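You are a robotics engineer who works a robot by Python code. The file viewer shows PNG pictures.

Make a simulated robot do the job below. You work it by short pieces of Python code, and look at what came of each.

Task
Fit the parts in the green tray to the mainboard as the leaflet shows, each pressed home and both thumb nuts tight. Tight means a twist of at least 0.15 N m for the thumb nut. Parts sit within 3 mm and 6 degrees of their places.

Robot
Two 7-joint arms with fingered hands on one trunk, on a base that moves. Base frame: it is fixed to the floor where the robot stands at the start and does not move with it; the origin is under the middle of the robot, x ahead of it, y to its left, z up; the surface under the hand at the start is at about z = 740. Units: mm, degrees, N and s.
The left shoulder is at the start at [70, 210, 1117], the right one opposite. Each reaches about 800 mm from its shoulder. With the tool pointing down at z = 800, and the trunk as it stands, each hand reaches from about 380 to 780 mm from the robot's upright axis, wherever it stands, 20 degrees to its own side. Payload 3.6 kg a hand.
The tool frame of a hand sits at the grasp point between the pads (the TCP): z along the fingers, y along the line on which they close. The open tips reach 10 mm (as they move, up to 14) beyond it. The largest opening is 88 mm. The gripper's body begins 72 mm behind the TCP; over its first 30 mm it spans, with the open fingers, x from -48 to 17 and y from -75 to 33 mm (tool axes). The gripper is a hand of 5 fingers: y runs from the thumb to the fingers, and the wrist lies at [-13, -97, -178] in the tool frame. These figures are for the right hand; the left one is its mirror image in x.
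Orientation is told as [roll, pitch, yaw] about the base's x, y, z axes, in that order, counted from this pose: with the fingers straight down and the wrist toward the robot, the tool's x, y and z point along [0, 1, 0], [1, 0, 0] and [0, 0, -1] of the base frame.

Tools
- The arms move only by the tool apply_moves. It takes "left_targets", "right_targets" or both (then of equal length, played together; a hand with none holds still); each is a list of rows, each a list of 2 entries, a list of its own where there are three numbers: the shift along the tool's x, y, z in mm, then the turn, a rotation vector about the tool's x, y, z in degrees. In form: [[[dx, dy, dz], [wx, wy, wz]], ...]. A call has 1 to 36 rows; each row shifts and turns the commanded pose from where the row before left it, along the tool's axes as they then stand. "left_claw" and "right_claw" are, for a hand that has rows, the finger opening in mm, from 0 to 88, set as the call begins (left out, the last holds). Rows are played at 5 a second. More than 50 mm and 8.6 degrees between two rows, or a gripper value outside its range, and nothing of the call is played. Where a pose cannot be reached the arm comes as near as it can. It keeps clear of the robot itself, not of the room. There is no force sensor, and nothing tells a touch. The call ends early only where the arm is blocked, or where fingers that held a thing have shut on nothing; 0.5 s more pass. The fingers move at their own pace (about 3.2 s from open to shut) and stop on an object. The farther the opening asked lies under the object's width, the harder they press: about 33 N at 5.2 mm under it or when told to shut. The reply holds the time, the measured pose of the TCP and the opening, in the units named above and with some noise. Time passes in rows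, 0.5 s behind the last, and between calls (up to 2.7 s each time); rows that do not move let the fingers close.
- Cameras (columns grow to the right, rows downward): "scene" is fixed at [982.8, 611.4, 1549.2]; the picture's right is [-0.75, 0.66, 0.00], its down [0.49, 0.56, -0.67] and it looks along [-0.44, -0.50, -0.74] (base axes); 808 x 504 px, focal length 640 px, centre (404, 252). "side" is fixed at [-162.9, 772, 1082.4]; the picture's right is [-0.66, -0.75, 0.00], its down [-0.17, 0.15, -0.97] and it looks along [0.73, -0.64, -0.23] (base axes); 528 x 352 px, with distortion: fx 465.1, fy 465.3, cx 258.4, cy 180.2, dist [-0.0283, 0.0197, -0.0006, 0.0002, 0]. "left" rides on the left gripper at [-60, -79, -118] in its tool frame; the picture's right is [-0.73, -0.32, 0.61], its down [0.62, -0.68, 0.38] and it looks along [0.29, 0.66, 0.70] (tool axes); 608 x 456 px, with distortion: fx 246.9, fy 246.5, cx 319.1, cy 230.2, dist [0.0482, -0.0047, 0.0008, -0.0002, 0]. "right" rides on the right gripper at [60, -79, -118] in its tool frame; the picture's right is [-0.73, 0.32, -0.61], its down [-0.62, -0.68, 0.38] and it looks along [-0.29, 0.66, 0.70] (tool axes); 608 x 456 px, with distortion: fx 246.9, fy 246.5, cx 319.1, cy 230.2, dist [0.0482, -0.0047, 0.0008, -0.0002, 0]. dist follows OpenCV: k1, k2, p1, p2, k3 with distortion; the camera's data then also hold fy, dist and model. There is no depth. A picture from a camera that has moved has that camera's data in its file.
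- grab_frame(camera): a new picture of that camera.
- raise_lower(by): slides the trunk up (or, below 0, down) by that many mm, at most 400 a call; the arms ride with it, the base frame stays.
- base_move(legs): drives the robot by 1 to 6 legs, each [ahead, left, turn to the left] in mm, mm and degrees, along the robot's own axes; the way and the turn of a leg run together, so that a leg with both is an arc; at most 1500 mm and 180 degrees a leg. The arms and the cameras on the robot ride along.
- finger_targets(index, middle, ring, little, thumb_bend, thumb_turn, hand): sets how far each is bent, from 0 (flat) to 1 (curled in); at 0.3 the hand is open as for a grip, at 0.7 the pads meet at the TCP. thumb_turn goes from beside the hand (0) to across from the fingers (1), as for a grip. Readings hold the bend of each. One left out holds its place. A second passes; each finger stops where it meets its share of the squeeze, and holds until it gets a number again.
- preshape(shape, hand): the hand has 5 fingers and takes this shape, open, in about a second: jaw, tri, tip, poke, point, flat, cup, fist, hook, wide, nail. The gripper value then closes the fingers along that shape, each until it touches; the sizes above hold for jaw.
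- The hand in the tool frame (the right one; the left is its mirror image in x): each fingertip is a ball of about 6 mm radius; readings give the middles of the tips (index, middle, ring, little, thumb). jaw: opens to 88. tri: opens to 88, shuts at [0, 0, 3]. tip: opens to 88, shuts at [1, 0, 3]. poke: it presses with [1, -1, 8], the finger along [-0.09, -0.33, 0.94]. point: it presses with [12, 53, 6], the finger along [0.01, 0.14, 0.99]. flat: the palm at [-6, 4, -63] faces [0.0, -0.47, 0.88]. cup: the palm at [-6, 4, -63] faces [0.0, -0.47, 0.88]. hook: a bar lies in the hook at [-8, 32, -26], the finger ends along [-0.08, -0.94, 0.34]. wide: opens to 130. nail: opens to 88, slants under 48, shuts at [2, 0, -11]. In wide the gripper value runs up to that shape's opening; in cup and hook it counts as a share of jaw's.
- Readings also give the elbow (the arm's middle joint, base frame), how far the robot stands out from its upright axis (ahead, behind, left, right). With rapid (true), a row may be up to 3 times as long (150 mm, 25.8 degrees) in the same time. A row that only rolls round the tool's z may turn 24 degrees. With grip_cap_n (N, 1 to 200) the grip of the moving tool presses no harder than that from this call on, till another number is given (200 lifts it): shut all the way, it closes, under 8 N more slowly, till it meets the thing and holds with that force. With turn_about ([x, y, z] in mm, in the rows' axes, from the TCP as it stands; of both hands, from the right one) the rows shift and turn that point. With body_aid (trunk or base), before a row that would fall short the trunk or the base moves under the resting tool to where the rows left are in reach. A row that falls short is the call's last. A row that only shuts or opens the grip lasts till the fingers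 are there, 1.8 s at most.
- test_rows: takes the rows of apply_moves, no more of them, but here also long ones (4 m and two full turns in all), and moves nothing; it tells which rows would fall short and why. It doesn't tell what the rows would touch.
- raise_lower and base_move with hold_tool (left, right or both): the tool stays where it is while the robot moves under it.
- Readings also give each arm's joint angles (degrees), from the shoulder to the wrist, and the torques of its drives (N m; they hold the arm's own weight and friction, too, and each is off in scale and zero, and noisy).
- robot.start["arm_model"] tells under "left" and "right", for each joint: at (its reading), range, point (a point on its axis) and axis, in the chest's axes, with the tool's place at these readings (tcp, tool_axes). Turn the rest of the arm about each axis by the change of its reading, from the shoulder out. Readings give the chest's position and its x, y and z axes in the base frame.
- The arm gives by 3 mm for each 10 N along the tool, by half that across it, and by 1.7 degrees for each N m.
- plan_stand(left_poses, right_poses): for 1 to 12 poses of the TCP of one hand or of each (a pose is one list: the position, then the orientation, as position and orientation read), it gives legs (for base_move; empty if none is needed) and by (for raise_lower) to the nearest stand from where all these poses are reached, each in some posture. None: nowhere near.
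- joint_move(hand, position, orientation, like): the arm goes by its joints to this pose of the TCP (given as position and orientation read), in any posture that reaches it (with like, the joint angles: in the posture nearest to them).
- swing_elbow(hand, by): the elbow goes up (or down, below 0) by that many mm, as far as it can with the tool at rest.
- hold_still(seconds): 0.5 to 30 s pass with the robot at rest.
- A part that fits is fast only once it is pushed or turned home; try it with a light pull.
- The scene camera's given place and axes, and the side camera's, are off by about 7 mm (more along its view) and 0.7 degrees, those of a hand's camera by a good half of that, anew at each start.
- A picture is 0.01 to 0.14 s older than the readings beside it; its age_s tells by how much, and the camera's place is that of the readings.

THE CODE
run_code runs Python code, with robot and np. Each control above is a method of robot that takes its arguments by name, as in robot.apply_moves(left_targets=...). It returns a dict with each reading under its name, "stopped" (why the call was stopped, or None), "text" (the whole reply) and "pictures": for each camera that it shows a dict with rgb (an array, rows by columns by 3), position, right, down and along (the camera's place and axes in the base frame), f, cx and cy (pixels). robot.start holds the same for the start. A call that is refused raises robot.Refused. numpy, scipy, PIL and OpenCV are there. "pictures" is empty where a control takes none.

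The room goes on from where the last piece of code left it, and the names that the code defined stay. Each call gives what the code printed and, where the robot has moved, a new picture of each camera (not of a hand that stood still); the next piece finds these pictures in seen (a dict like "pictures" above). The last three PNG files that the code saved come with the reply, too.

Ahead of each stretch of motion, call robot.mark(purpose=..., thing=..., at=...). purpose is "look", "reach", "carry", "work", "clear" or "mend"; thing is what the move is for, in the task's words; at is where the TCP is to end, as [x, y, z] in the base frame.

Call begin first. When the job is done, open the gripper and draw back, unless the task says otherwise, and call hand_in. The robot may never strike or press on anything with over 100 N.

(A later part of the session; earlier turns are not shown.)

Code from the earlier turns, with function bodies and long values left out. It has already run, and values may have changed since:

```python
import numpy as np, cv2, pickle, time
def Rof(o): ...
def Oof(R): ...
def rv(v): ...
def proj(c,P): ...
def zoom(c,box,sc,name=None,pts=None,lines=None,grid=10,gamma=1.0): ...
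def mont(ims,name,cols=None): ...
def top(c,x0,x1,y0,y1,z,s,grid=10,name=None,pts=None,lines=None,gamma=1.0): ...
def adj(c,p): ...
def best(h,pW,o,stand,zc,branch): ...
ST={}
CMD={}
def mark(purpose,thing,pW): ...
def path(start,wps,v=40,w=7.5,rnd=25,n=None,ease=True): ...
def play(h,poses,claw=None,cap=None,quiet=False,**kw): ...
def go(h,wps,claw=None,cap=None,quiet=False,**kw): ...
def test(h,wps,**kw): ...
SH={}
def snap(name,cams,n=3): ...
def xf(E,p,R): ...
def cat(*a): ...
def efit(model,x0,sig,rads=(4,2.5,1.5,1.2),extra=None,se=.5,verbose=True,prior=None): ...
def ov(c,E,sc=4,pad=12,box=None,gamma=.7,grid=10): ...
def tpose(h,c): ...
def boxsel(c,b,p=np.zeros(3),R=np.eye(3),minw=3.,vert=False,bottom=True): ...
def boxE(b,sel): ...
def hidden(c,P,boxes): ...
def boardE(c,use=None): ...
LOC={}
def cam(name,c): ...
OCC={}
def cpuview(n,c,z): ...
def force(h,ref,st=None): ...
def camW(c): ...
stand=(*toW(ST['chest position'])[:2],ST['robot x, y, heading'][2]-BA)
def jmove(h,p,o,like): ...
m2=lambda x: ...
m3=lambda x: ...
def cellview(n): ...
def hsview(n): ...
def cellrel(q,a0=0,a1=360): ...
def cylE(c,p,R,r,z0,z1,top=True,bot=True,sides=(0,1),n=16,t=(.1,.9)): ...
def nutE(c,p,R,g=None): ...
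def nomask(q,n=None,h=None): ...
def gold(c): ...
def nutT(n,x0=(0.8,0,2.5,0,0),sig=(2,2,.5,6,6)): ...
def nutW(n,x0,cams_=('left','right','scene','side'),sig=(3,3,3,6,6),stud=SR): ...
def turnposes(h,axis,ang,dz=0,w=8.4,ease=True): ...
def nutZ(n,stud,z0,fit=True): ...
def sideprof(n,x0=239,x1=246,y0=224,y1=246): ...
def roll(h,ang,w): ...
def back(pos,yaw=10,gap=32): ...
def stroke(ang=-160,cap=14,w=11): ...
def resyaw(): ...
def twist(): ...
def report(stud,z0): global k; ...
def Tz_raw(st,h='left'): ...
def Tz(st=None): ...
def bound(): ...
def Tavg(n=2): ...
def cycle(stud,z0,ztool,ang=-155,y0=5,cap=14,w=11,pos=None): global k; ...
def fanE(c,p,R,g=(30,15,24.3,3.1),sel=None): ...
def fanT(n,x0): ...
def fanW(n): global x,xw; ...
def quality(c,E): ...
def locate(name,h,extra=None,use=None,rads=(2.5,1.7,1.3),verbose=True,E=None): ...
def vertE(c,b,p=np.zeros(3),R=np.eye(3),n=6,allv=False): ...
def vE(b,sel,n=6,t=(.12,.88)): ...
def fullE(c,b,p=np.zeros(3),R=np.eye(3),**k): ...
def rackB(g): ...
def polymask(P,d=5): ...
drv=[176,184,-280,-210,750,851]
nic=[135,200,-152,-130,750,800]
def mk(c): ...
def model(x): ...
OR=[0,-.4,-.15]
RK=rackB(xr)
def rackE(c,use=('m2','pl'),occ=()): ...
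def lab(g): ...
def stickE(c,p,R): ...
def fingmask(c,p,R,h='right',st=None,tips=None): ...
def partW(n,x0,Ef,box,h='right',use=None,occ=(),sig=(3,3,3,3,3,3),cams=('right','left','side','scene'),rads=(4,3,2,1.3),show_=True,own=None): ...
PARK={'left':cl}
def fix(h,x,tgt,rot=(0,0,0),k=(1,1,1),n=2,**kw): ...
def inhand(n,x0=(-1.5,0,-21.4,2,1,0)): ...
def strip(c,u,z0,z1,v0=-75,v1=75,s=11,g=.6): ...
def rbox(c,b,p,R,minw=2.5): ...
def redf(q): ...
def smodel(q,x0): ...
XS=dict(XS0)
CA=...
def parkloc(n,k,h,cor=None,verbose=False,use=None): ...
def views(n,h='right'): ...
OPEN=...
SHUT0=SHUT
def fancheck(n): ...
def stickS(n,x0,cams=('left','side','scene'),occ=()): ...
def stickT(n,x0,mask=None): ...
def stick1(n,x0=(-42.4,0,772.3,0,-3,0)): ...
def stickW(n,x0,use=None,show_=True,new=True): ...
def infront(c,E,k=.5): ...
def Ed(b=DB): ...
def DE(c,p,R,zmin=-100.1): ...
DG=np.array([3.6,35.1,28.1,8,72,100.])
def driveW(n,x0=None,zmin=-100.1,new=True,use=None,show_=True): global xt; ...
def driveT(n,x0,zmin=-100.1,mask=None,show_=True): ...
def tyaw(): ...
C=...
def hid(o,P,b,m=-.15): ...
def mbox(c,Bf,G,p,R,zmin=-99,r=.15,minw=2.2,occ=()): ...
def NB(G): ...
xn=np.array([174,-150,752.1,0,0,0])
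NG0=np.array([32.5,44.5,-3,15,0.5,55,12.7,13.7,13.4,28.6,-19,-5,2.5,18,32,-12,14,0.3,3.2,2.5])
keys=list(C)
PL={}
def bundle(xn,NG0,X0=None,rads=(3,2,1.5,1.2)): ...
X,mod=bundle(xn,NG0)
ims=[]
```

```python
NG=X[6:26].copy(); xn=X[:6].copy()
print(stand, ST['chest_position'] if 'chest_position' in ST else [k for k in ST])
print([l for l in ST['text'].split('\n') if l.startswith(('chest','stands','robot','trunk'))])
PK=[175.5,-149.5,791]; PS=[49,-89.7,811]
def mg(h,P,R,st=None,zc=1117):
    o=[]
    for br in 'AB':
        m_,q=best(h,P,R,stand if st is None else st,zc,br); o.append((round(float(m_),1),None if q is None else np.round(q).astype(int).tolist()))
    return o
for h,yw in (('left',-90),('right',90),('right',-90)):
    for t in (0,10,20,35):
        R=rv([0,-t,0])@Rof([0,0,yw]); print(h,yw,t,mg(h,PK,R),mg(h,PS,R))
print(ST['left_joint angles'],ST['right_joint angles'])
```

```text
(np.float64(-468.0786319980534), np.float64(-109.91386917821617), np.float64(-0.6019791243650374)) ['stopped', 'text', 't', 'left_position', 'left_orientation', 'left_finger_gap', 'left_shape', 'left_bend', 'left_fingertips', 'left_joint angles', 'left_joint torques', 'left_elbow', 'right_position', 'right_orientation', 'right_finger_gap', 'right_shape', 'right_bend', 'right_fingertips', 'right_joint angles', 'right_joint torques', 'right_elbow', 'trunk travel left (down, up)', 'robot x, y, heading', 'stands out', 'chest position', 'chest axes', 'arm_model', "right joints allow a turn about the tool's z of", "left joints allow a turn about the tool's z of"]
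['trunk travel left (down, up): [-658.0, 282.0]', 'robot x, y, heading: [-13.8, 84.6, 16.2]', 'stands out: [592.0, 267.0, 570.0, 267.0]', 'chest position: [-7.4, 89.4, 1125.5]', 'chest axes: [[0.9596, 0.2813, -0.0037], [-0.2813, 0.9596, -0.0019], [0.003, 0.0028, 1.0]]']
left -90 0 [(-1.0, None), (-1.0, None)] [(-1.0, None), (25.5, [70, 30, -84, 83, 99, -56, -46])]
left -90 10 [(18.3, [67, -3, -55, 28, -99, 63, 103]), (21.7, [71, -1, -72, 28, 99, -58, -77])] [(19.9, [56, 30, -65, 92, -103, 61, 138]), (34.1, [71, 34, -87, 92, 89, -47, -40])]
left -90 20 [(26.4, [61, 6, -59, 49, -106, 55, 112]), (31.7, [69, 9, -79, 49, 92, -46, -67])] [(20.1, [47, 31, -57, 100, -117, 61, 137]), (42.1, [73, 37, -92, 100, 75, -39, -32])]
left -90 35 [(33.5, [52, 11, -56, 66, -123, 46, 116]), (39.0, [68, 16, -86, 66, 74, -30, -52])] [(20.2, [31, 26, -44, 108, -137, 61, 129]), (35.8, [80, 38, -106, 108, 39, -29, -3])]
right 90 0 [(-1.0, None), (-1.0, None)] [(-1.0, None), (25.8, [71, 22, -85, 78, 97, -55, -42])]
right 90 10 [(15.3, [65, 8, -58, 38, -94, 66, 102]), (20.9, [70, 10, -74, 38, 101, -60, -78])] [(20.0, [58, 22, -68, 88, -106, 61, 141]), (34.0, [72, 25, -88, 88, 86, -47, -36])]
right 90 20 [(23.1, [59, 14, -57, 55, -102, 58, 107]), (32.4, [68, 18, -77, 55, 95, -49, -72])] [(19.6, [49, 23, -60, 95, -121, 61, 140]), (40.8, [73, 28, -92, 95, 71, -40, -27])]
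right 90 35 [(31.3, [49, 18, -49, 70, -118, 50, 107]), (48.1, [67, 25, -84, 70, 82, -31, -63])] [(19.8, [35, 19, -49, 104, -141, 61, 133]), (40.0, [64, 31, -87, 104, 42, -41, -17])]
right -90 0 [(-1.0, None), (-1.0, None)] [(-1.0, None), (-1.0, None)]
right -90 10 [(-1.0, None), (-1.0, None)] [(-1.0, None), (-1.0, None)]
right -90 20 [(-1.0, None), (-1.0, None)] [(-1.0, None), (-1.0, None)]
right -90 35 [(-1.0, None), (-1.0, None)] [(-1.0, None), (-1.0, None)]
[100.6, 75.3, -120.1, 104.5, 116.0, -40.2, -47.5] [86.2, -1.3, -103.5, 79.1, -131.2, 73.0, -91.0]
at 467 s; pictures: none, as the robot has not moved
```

```python
RN=rv([0,-12,0])@Rof([0,0,-90])
print(CMD['left'][0],Oof(CMD['left'][1]),CMD['right'][0],Oof(CMD['right'][1]))
wl=[([45,95,900],rv([0,-5,0])@Rof([0,0,-72])),([115,-55,900],rv([0,-11,0])@Rof([0,0,-85])),([174.5,-149,840],RN),([174.5,-149,815],RN)]
test('left',wl+[([174.5,-149,792],RN),([174.5,-149,830],RN),([49,-89,830],RN),([49,-89,805],RN)],v=45)
pL=path(CMD['left'],wl,v=38,rnd=45); print(len(pL)); print(np.array([p for p,R in pL]))
p,R=CMD['right']; wr=[(p+[0,-45,30],R),([45,-170,860],OR),([29,-230,805],OR)]
test('right',wr)
print([ (k,SH[k]['cmd']['left'][0],tpose('left',LOC[k,h])[0]-SH[k]['cmd']['left'][0]) for k,h in LOC if h=='left' and 'cmd' in SH[k] and 'left' in SH[k]['cmd']][::9])
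```

```text
[ -4.25 189.46 850.  ] [  0.     0.   -59.64] [ 78.55  -1.83 855.12] [-1.35 -1.72  2.25]
left hand would fall short: row 8, 9, 10, 11, 14, 15, 16, 17 (row 8: the arm would meet the other arm; short by 26.0 mm and 2.0 degrees; the last pose is in reach with the trunk moved by 150.0 mm; with body_aid the robot looks for a place from which the rows are in reach)
left fingertips at the last pose, as now bent (base frame): [[483.0, 230.0, 803.0], [496.0, 234.0, 806.0], [490.0, 266.0, 857.0], [497.0, 269.0, 864.0], [474.0, 283.0, 805.0]]
14
[[   1.62  178.21  855.96]
 [  13.35  155.7   867.87]
 [  28.02  127.56  882.72]
 [  42.73   98.54  893.97]
 [  57.49   68.11  899.43]
 [  72.31   36.48  900.  ]
 [  87.13    4.72  900.  ]
 [ 102.    -26.86  899.47]
 [ 117.42  -56.61  893.62]
 [ 133.48  -84.15  881.29]
 [ 149.97 -110.25  864.74]
 [ 164.43 -133.09  849.07]
 [ 174.5  -149.    829.02]
 [ 174.5  -149.    815.  ]]
every row is in reach
right fingertips at the last pose, as now bent (base frame): [[506.0, 127.0, 800.0], [510.0, 112.0, 800.0], [505.0, 97.0, 858.0], [507.0, 87.0, 862.0], [495.0, 117.0, 801.0]]
[('s27', array([-17.22, -87.5 , 771.  ]), array([-0.33,  0.84, -1.3 ])), ('s39', array([170.38,  34.36, 795.  ]), array([ 0.11,  0.85, -0.21])), ('s51', array([ 15. , -52.7, 806. ]), array([-0.52,  0.21, -0.83])), ('s56', array([ 14.8 , -52.69, 805.1 ]), array([-0.01, -0.1 , -0.9 ])), ('s75', array([ 15.54,  51.93, 805.81]), array([ 0.18, -0.87,  2.42])), ('b80', array([ 14.86,  51.74, 805.49]), array([0.01, 0.42, 0.  ])), ('s84', array([ 14.39,  51.75, 804.37]), array([ 0.79, -1.2 , -0.82])), ('s125', array([ -0.8 , 190.07, 850.  ]), array([ 0.95, -0.18, -0.44])), ('s133', array([ -0.8 , 190.07, 850.  ]), array([ 0.79, -0.42, -0.16])), ('s143', array([ -0.8 , 190.07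, 850.  ]), array([ 1.37,  0.29, -0.45])), ('s152', array([ -0.8 , 190.07, 850.  ]), array([ 1.47,  0.11, -0.51])), ('s161', array([ -0.8 , 190.07, 850.  ]), array([ 1.7 , -0.3 , -0.82])), ('s170', array([ -0.8 , 190.07, 850.  ]), array([-1.74, -0.98, -0.48])), ('s185', array([ -4.25, 189.46, 850.  ]), array([ 1.63, -0.29, -0.92]))]
at 467 s; pictures: scene, side
```

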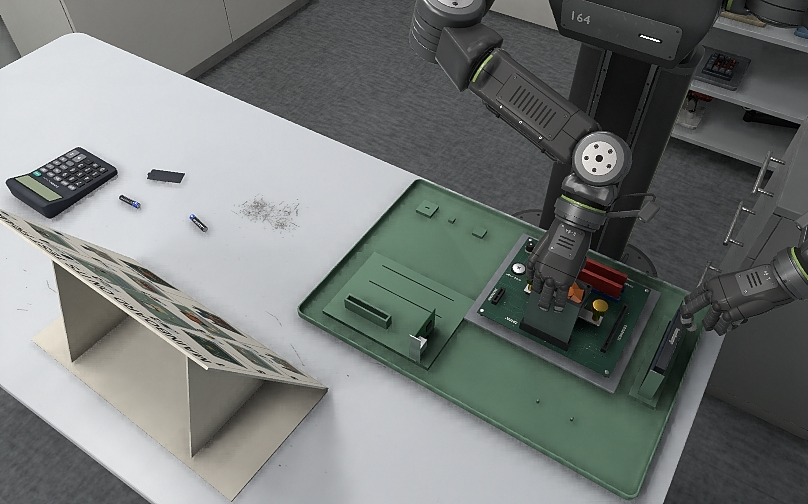

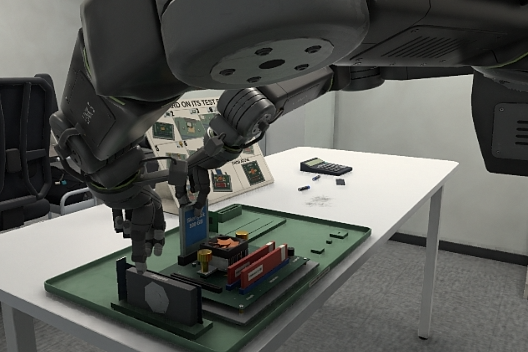

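```python
mark('clear','drive',[29,-235,805])
p,R=CMD['right']
play('right',[(p+[0,0,-2],R),(p+[0,0,-2.5],R),(p+[0,0,-2.5],R),(p+[0,0,-1],R)],claw=26)
assert ST['right_finger_gap']>15
go('right',[(p+[0,-12,28],R),([60,-120,882],OR),([29,-235,805],OR)],rnd=35)
snap('s194',['right','left','scene','side'])
test('left',wl+[([174.5,-149,792],RN),([174.5,-149,830],RN),([49,-89,830],RN),([49,-89,805],RN)],v=45)
```

```text
t=468.2 right p=[ 80.23  -0.5  850.7 ] o=[-1.41 -1.28  2.58] gap=23.7 stop=None meas-cmd=[ 1.68  1.33 -3.42] drot=[-0.08  0.44  0.33]
   q [86.2, -1.3, -103.5, 79.1, -131.1, 72.9, -91.1] tau [21.83, -1.17, 7.23, -0.65, -0.92, 0.1, 0.27]
   tips [[8.0, 19.3, 2.9], [-7.2, 18.9, 4.1], [-20.6, -5.6, -48.0], [-32.2, -7.3, -55.2], [0.1, -18.7, 3.7]] bend [0.58, 0.58, 0.96, 0.99, 0.6, 1.0]
t=470.7 right p=[  29.83 -234.92  803.99] o=[0.11 0.07 0.34] gap=24.6 stop=None meas-cmd=[ 0.83  0.08 -1.01] drot=[0.11 0.47 0.49]
   q [94.1, 38.2, -121.7, 115.6, -142.6, 61.5, -80.7] tau [18.36, -1.43, 7.68, -0.5, -0.68, 0.19, 0.15]
every row is in reach
left fingertips at the last pose, as now bent (base frame): [[483.0, 230.0, 803.0], [496.0, 234.0, 806.0], [490.0, 266.0, 857.0], [497.0, 269.0, 864.0], [474.0, 283.0, 805.0]]
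at 471 s; pictures: scene, right, side
```

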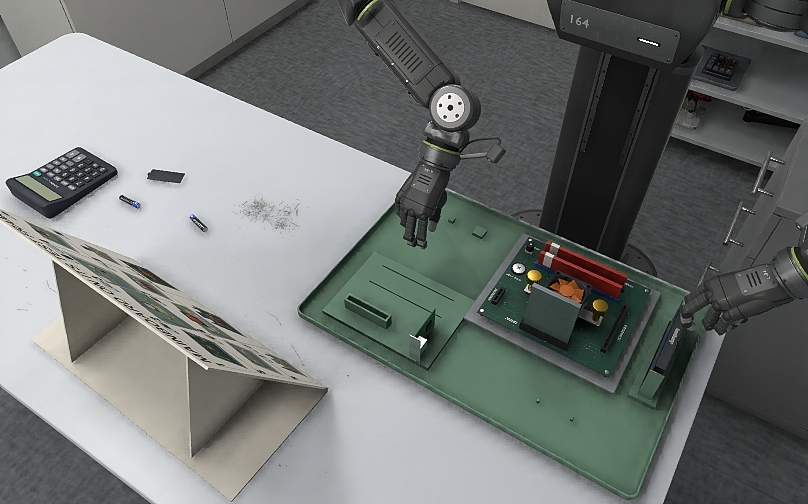

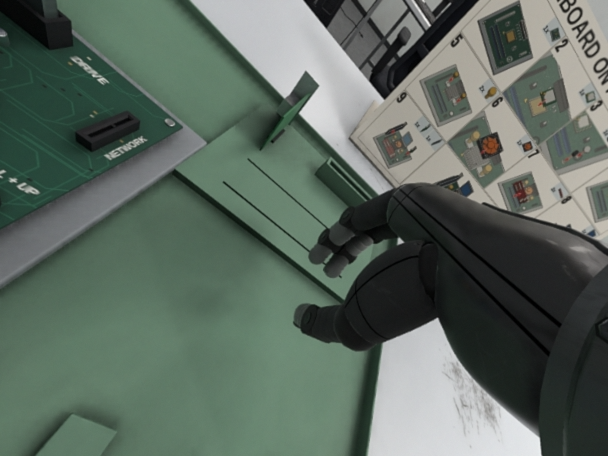

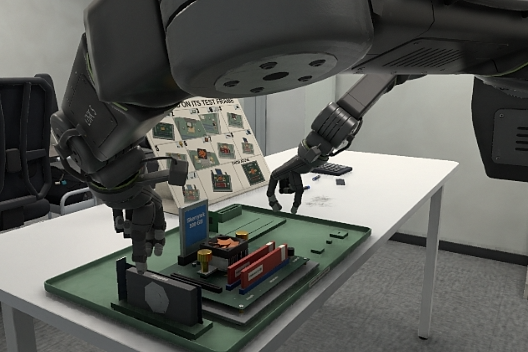

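```python
c0=cam('s194','right')
E=cat(boardE(c0),fullE(c0,RK['pl'])(RK['pl'])); E=E[~hidden(c0,E[:,0],[[141,207,-153,-134,752,807],[170,190,-287,-203,752,772]])]
cr=locate('s194','right',E=E); PARKL_old=PARK['left']; PARK['right']=nomask(cr)
l=parkloc('s194','left','right')
x0=XS['s193']; M=[]
kd=OCC.pop('drive')
for i,q in enumerate(views('s194')):
    q=adj(q,np.r_[CA[3*i:3*i+3],0,0,0]); E=DE(q,x0[:3],rv(x0[3:]),-85)(DG); E=E[~hidden(q,xf(E,x0[:3],rv(x0[3:]))[:,0],list(OCC.values()))]; M.append((q,E))
OCC['drive']=kd
xD=efit(lambda x:[(q,xf(E,x[:3],rv(x[3:]))) for q,E in M],x0,[3]*6,rads=(2.5,1.7,1.3))
mont([ov(cr,cr['E'],5,box=(0,0,220,200)),top(nomask(cr),25,75,-105,-75,771.8,18,grid=5,gamma=.45)],'a.png')
```

```text
s194 right true tool [  29.16 -233.75  803.9 ] [-0.03  0.15  0.01] true-cmd [ 0.16  1.25 -1.1 ] true-cam [-0.67  1.17 -0.09] true-read [-2.59  1.99  1.  ]
   alt [(107, 0.0), (106, 0.0), (96, 0.4), (91, 2.4), (90, 2.3)]
x [ 77.51   0.25 864.24   0.02   0.08   0.27] 
  sd [0.12 0.18 0.1  0.16 0.13 0.14] [(4, 235, 0.08), (158, 159, 0.15), (126, 127, 0.2), (62, 62, 0.22)]
at 471 s; pictures: a.png
```

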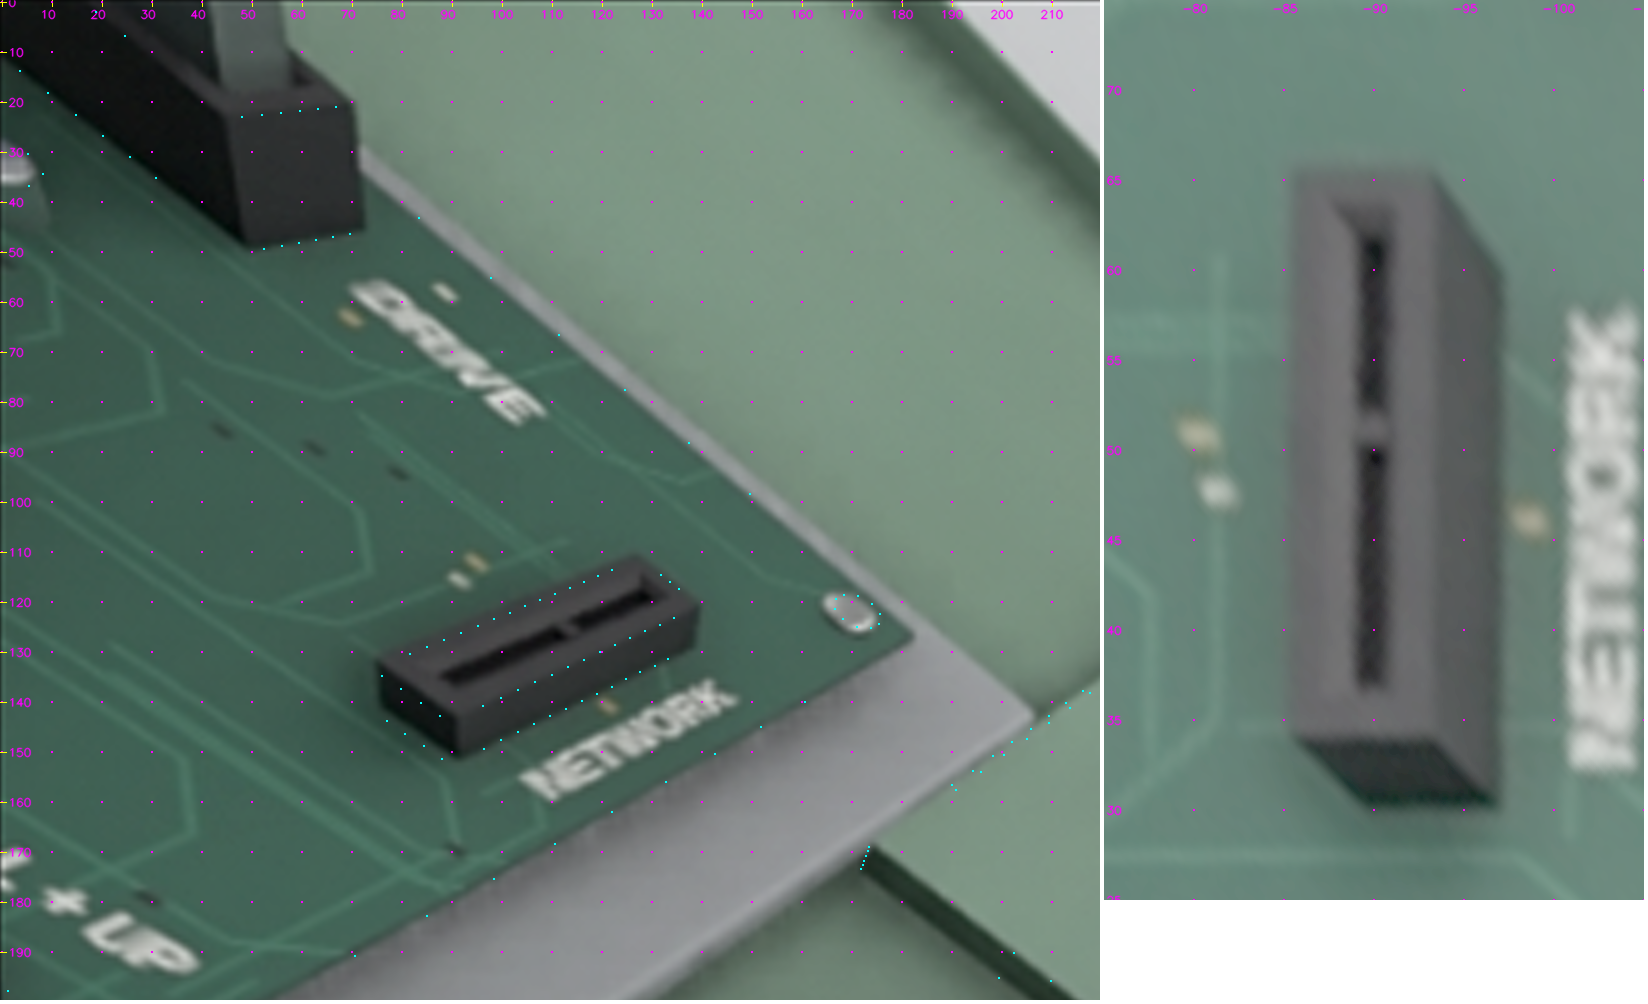

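```python
mark('reach','network card',[175.5,-150,791])
play('left',pL,claw=24,cap=5)
snap('s195',['right','left','scene','side'])
def mirror(m): return cv2.warpAffine(m.astype(np.uint8),np.array([[-1,0,640.],[0,1,-8]]),(608,456),borderMode=cv2.BORDER_REPLICATE)>0
SHUTL=cv2.dilate(mirror(SHUT0).astype(np.uint8),np.ones((3,3),np.uint8))>0; OPENL=cv2.dilate(mirror(OPEN).astype(np.uint8),np.ones((3,3),np.uint8))>0
c=nomask(cam('s195','left')); p,R=tpose('left',c); print(p,Oof(R))
E=xf(mbox(c,NB,NG,xn[:3],rv(xn[3:]))(NG),xn[:3],rv(xn[3:]))
q=dict(c); im=q['rgb'].copy(); im[cv2.Canny(OPENL.astype(np.uint8)*255,50,100)>0]=(255,0,0); q['rgb']=im
mont([ov(q,E,2.5,box=(100,100,560,456))],'a.png')
```

```text
t=474.1 left p=[ 176.45 -150.29  815.12] o=[ 12.08  -0.52 -89.91] gap=23.5 stop=None meas-cmd=[ 1.95 -1.29  0.12] drot=[-0.52 -0.08  0.09]
   q [81.0, 4.4, -100.5, 39.6, 124.9, -48.2, -73.9] tau [16.58, -1.06, 3.98, -0.65, 0.37, 0.2, 0.03]
   tips [[-7.3, 17.3, 2.9], [7.4, 17.8, 2.6], [21.4, -5.7, -45.8], [31.0, -6.5, -52.0], [0.1, -17.7, 2.0]] bend [0.6, 0.59, 0.95, 0.96, 0.59, 1.0]
[ 176.45 -150.29  815.12] [ 12.08  -0.52 -89.91]
at 474 s; pictures: scene, left, side, a.png
```

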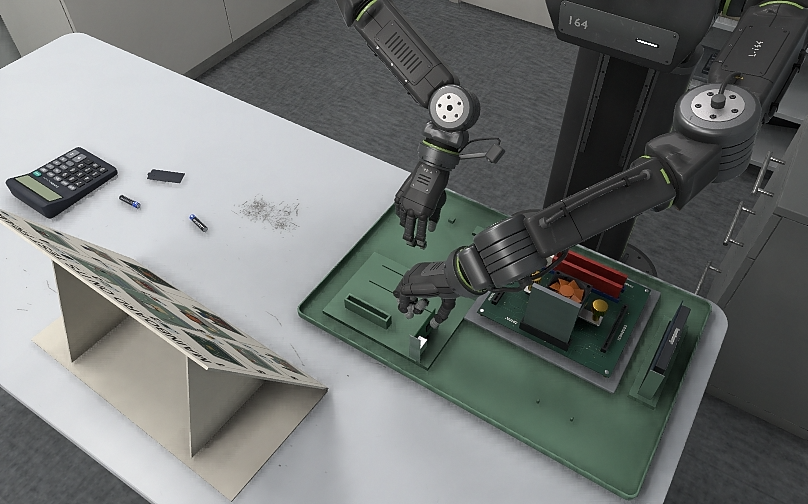

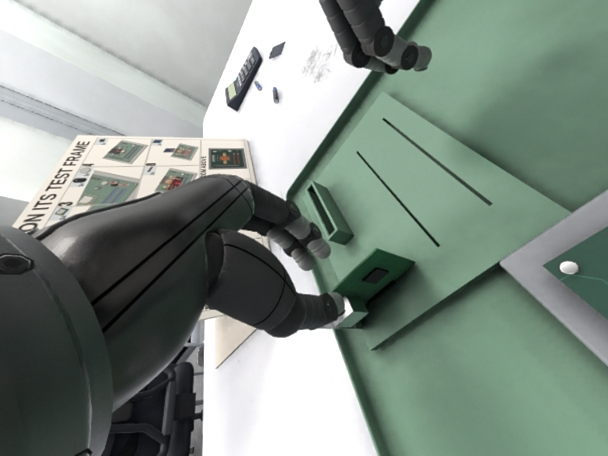

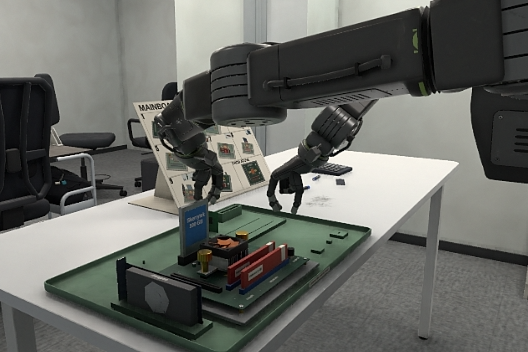

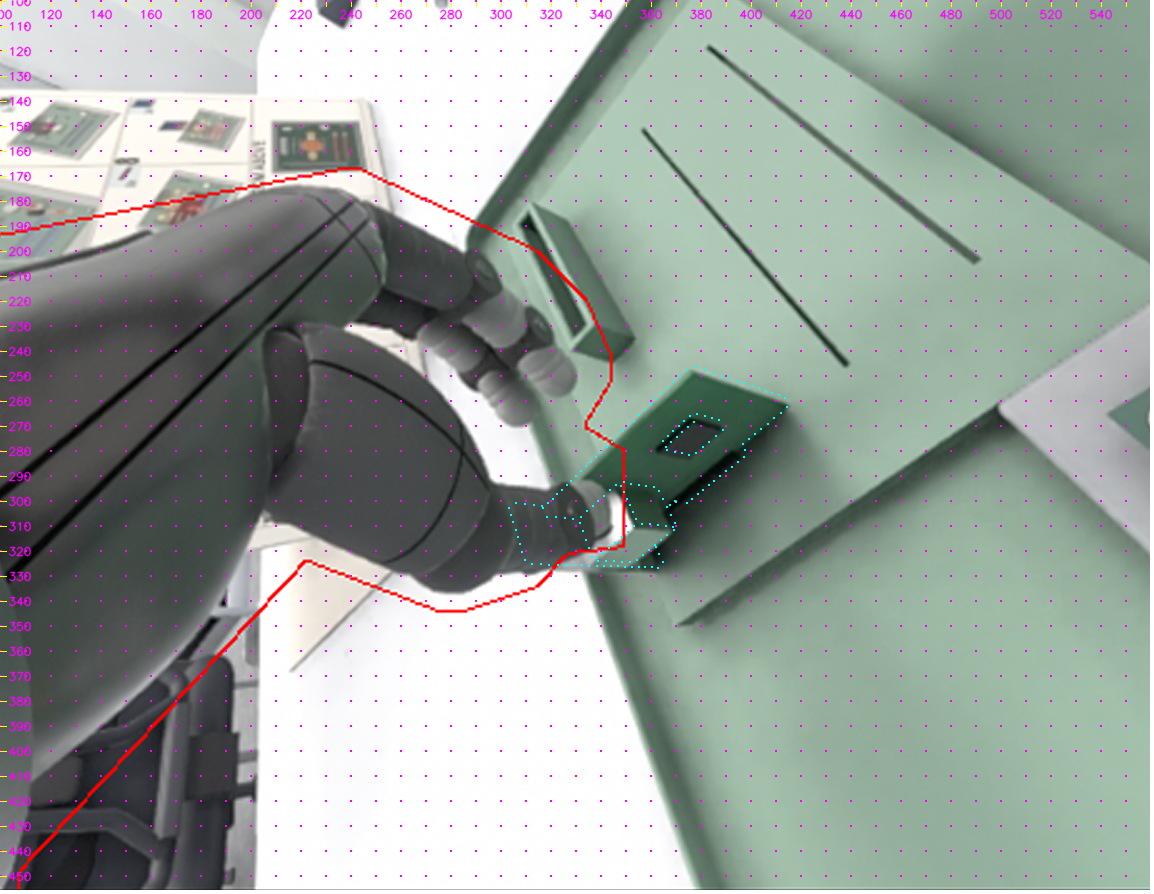

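```python
def locRack(n):
    c=nomask(cam(n,'left'))
    E=cat(xf(mbox(c,NB,NG,xn[:3],rv(xn[3:]))(NG),xn[:3],rv(xn[3:])),rackE(c,use=('pl',),occ=[[170,190,-287,-203,750,772],[141,207,-153,-134,752,807]]))
    return locate(n,'left',E=E)
c=locRack('s195'); pt,Rt=tpose('left',c)
p,R=CMD['left']
go('left',[(p+np.array([174.6,-150.3,792])-pt,R)],n=5,claw=16)
snap('s196',['right','left','scene','side']); c=locRack('s196'); refL=dict(ST)
mont([ov(c,c['E'],5,box=(270,210,440,350),grid=0,gamma=.6),zoom(SH['s196']['right'],(230,30,360,170),5,grid=0,gamma=.6)],'a.png')
```

```text
s195 left true tool [ 175.39 -150.86  814.52] [ 11.52  -0.62 -90.13] true-cmd [ 0.89 -1.86 -0.48] true-cam [-1.06 -0.57 -0.59] true-read [-0.84 -0.51 -1.18]
   alt [(136, 0.0), (136, 0.0), (136, 0.0), (111, 1.0), (111, 0.9)]
t=476.3 left p=[ 172.68 -148.41  794.3 ] o=[ 11.92  -0.46 -89.84] gap=15.8 stop=None meas-cmd=[-1.03  0.03  1.82] drot=[-0.46  0.08  0.16]
   q [78.6, 4.0, -99.8, 38.4, 124.0, -47.2, -75.5] tau [17.26, -0.5, 3.46, -0.28, 0.23, 0.3, 0.06]
   tips [[-7.7, 13.7, 3.1], [6.7, 14.4, 3.9], [21.4, -5.7, -45.8], [31.0, -6.5, -52.0], [-0.2, -15.6, 2.4]] bend [0.63, 0.62, 0.95, 0.96, 0.62, 1.0]
s196 left true tool [ 172.53 -148.98  794.1 ] [ 11.63  -0.51 -90.  ] true-cmd [-1.18 -0.54  1.62] true-cam [-0.15 -0.58 -0.2 ] true-read [-0.5  -0.83 -3.2 ]
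   alt [(124, 0.0), (124, 0.0), (124, 0.0), (103, 0.5), (85, 2.0)]
at 476 s; pictures: scene, left, side, a.png
```

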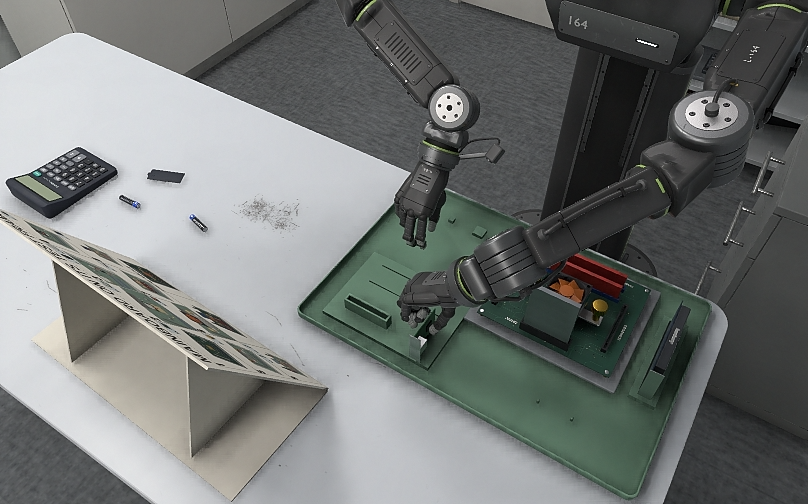

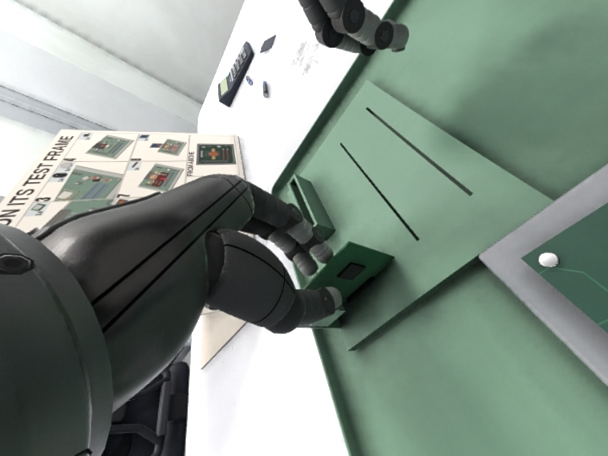

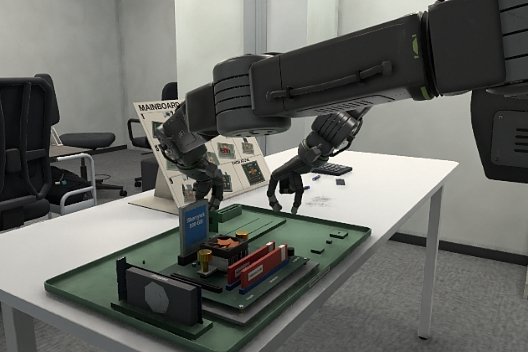

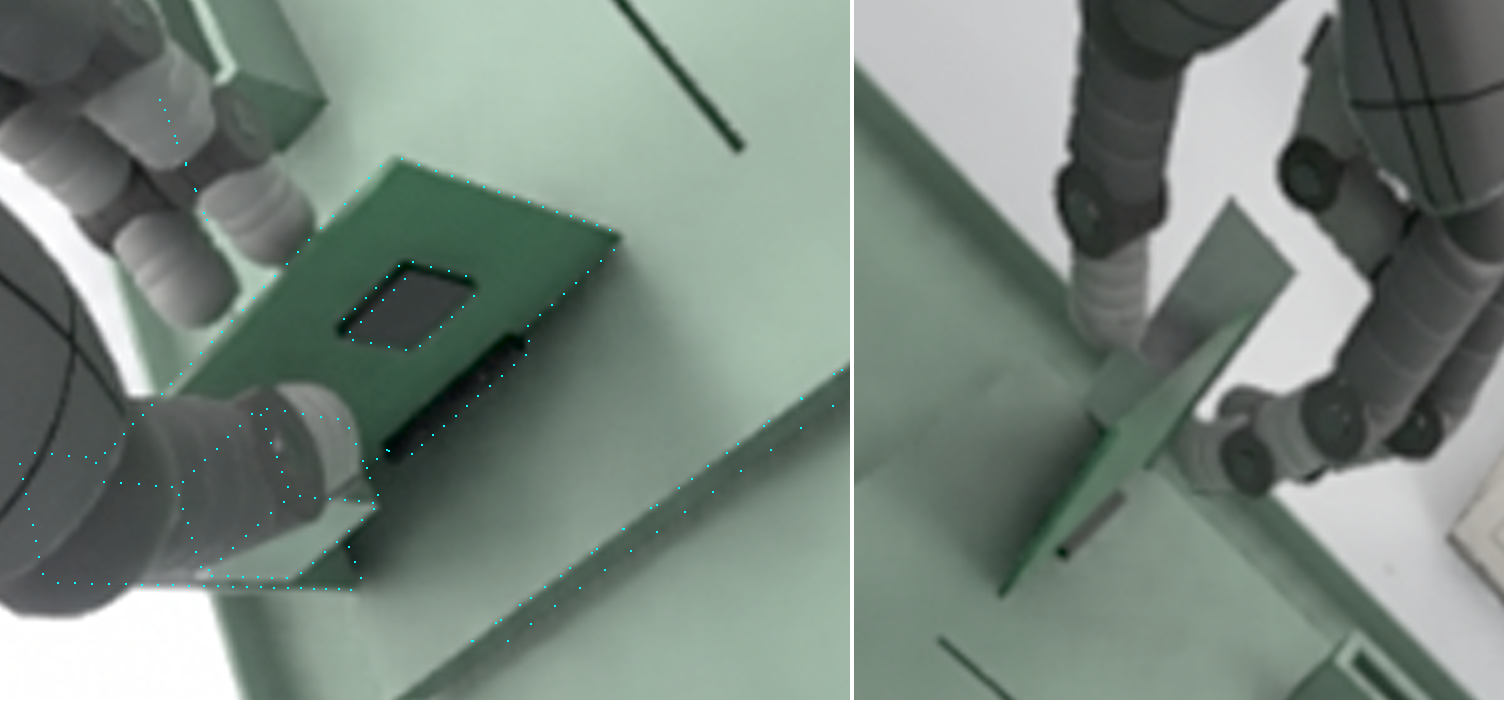

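```python
print(c['position'], force('left',SH['s195']['st']))
s=cam('s196','side'); sc_=cam('s196','scene')
mont([zoom(s,(140,90,250,260),5,pts=[proj(s,c['position'])],gamma=.6,grid=0),zoom(sc_,(440,210,610,350),5,pts=[proj(sc_,c['position'])],gamma=.6,grid=0)],'a.png')
```

```text
[ 87.19 -68.1  896.14] [-0.52 -0.42  0.23 -0.03 -0.   -0.05]
at 476 s; pictures: a.png
```

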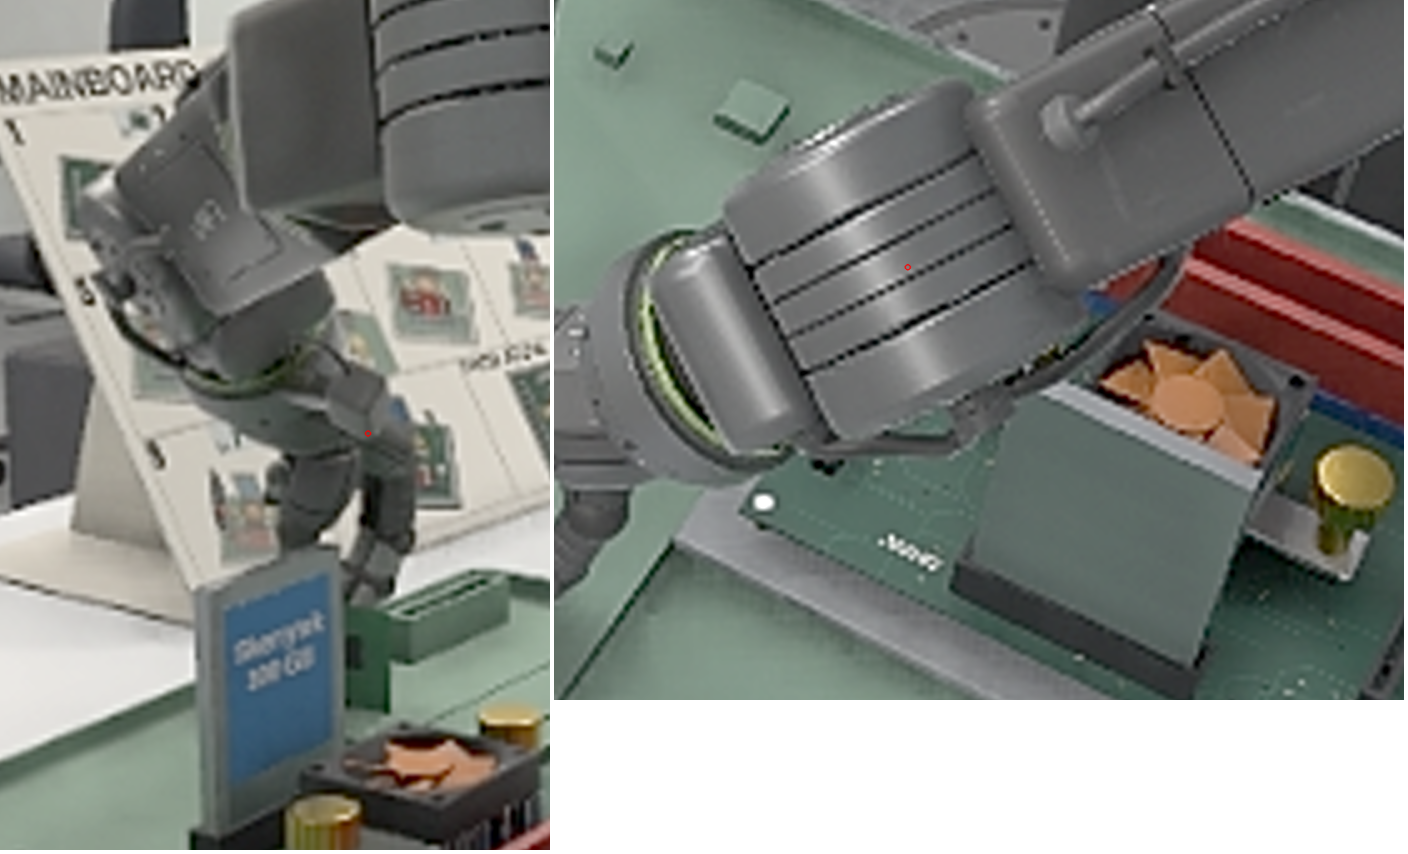

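```python
p,R=CMD['left']; p1=p+[1.8,-1.2,-3.4]
play('left',[(p*.4+p1*.6,R)]+[(p1,R)]*6,claw=0,cap=6)
snap('s197',['right','left','scene','side']); c=locRack('s197')
mont([ov(c,c['E'],5,box=(270,210,440,350),grid=0,gamma=.6),zoom(SH['s197']['right'],(230,30,360,170),5,grid=0,gamma=.6)],'a.png')
```

```text
t=478.3 left p=[ 176.34 -150.63  791.39] o=[ 11.97  -0.47 -89.89] gap=0.1 stop=None meas-cmd=[ 0.83 -0.99  2.31] drot=[-0.47  0.03  0.11]
   q [77.9, 2.6, -99.1, 35.4, 124.3, -48.1, -77.1] tau [17.34, -0.06, 3.43, -0.64, 0.22, 0.24, -0.01]
   tips [[-6.3, 1.9, 4.4], [6.7, 3.2, 3.1], [21.0, -6.0, -53.4], [30.2, -7.9, -57.3], [0.4, -7.1, 3.1]] bend [0.68, 0.71, 1.0, 1.0, 0.7, 1.0]
s197 left true tool [ 174.25 -150.75  789.81] [ 11.97  -0.95 -89.91] true-cmd [-1.26 -1.1   0.74] true-cam [-2.09 -0.11 -1.57] true-read [-2.49 -0.35 -2.49]
   alt [(92, 0.0), (92, 0.1), (91, 3.2), (86, 1.3), (70, 1.6)]
at 478 s; pictures: scene, left, side, a.png
```

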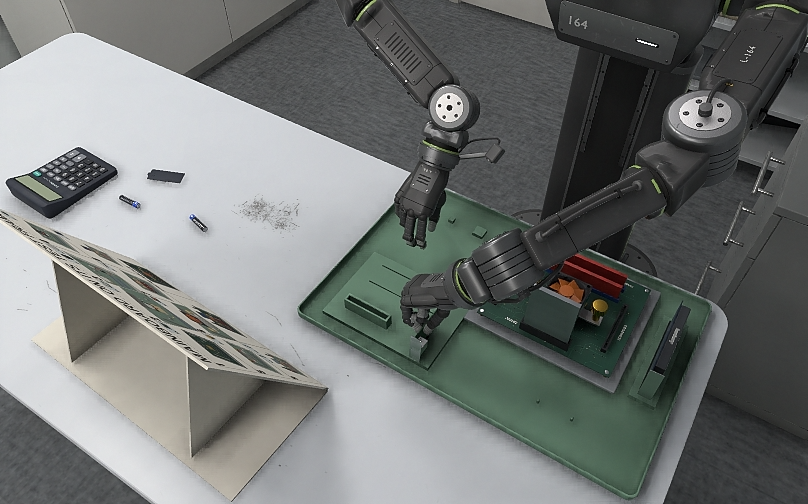

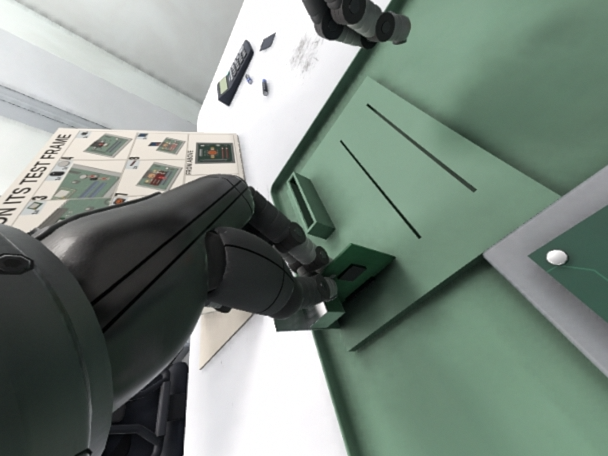

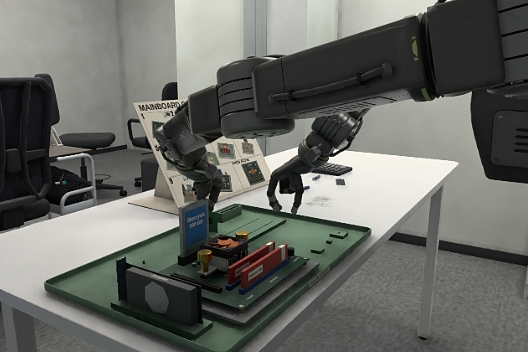

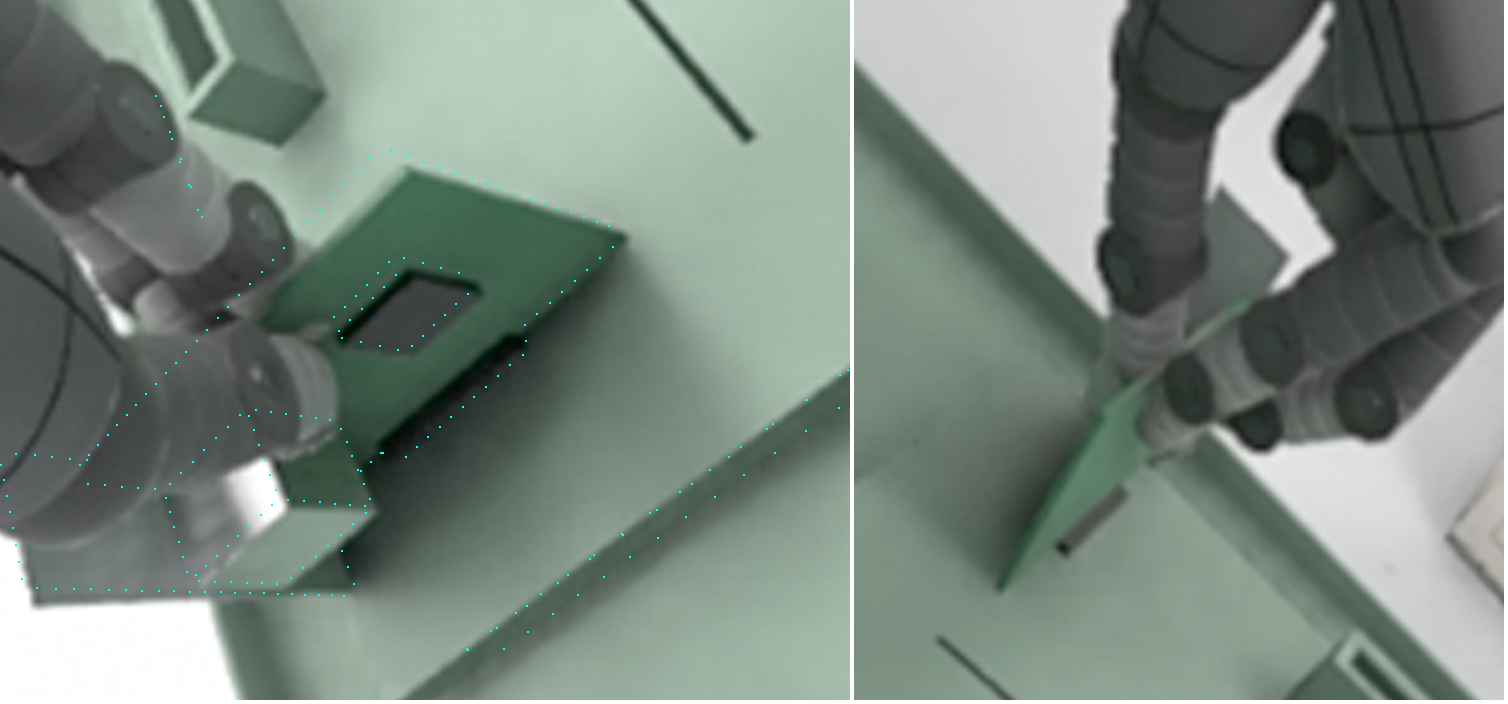

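```python
mark('carry','network card',[49,-91,811])
p,R=CMD['left']
play('left',[(p+d,R) for d in ([0,-1.5,1],[0,-1.8,4],[0,-1.8,9],[0,-1.8,16],[0,-1.8,24])])
snap('s198',['right','left','scene','side'])
mont([zoom(SH['s198']['left'],(270,210,440,350),5,gamma=.6),zoom(SH['s198']['right'],(240,10,370,150),5,gamma=.6)],'a.png')
```

```text
t=479.8 left p=[ 176.38 -150.94  814.21] o=[ 12.02  -0.43 -89.94] gap=0.1 stop=None meas-cmd=[0.87 0.51 1.13] drot=[-0.43 -0.02  0.06]
   q [80.4, 4.3, -99.0, 39.4, 123.0, -48.6, -73.5] tau [17.81, -0.37, 3.92, -0.34, 0.3, 0.18, 0.09]
at 480 s; pictures: scene, left, side, a.png
```

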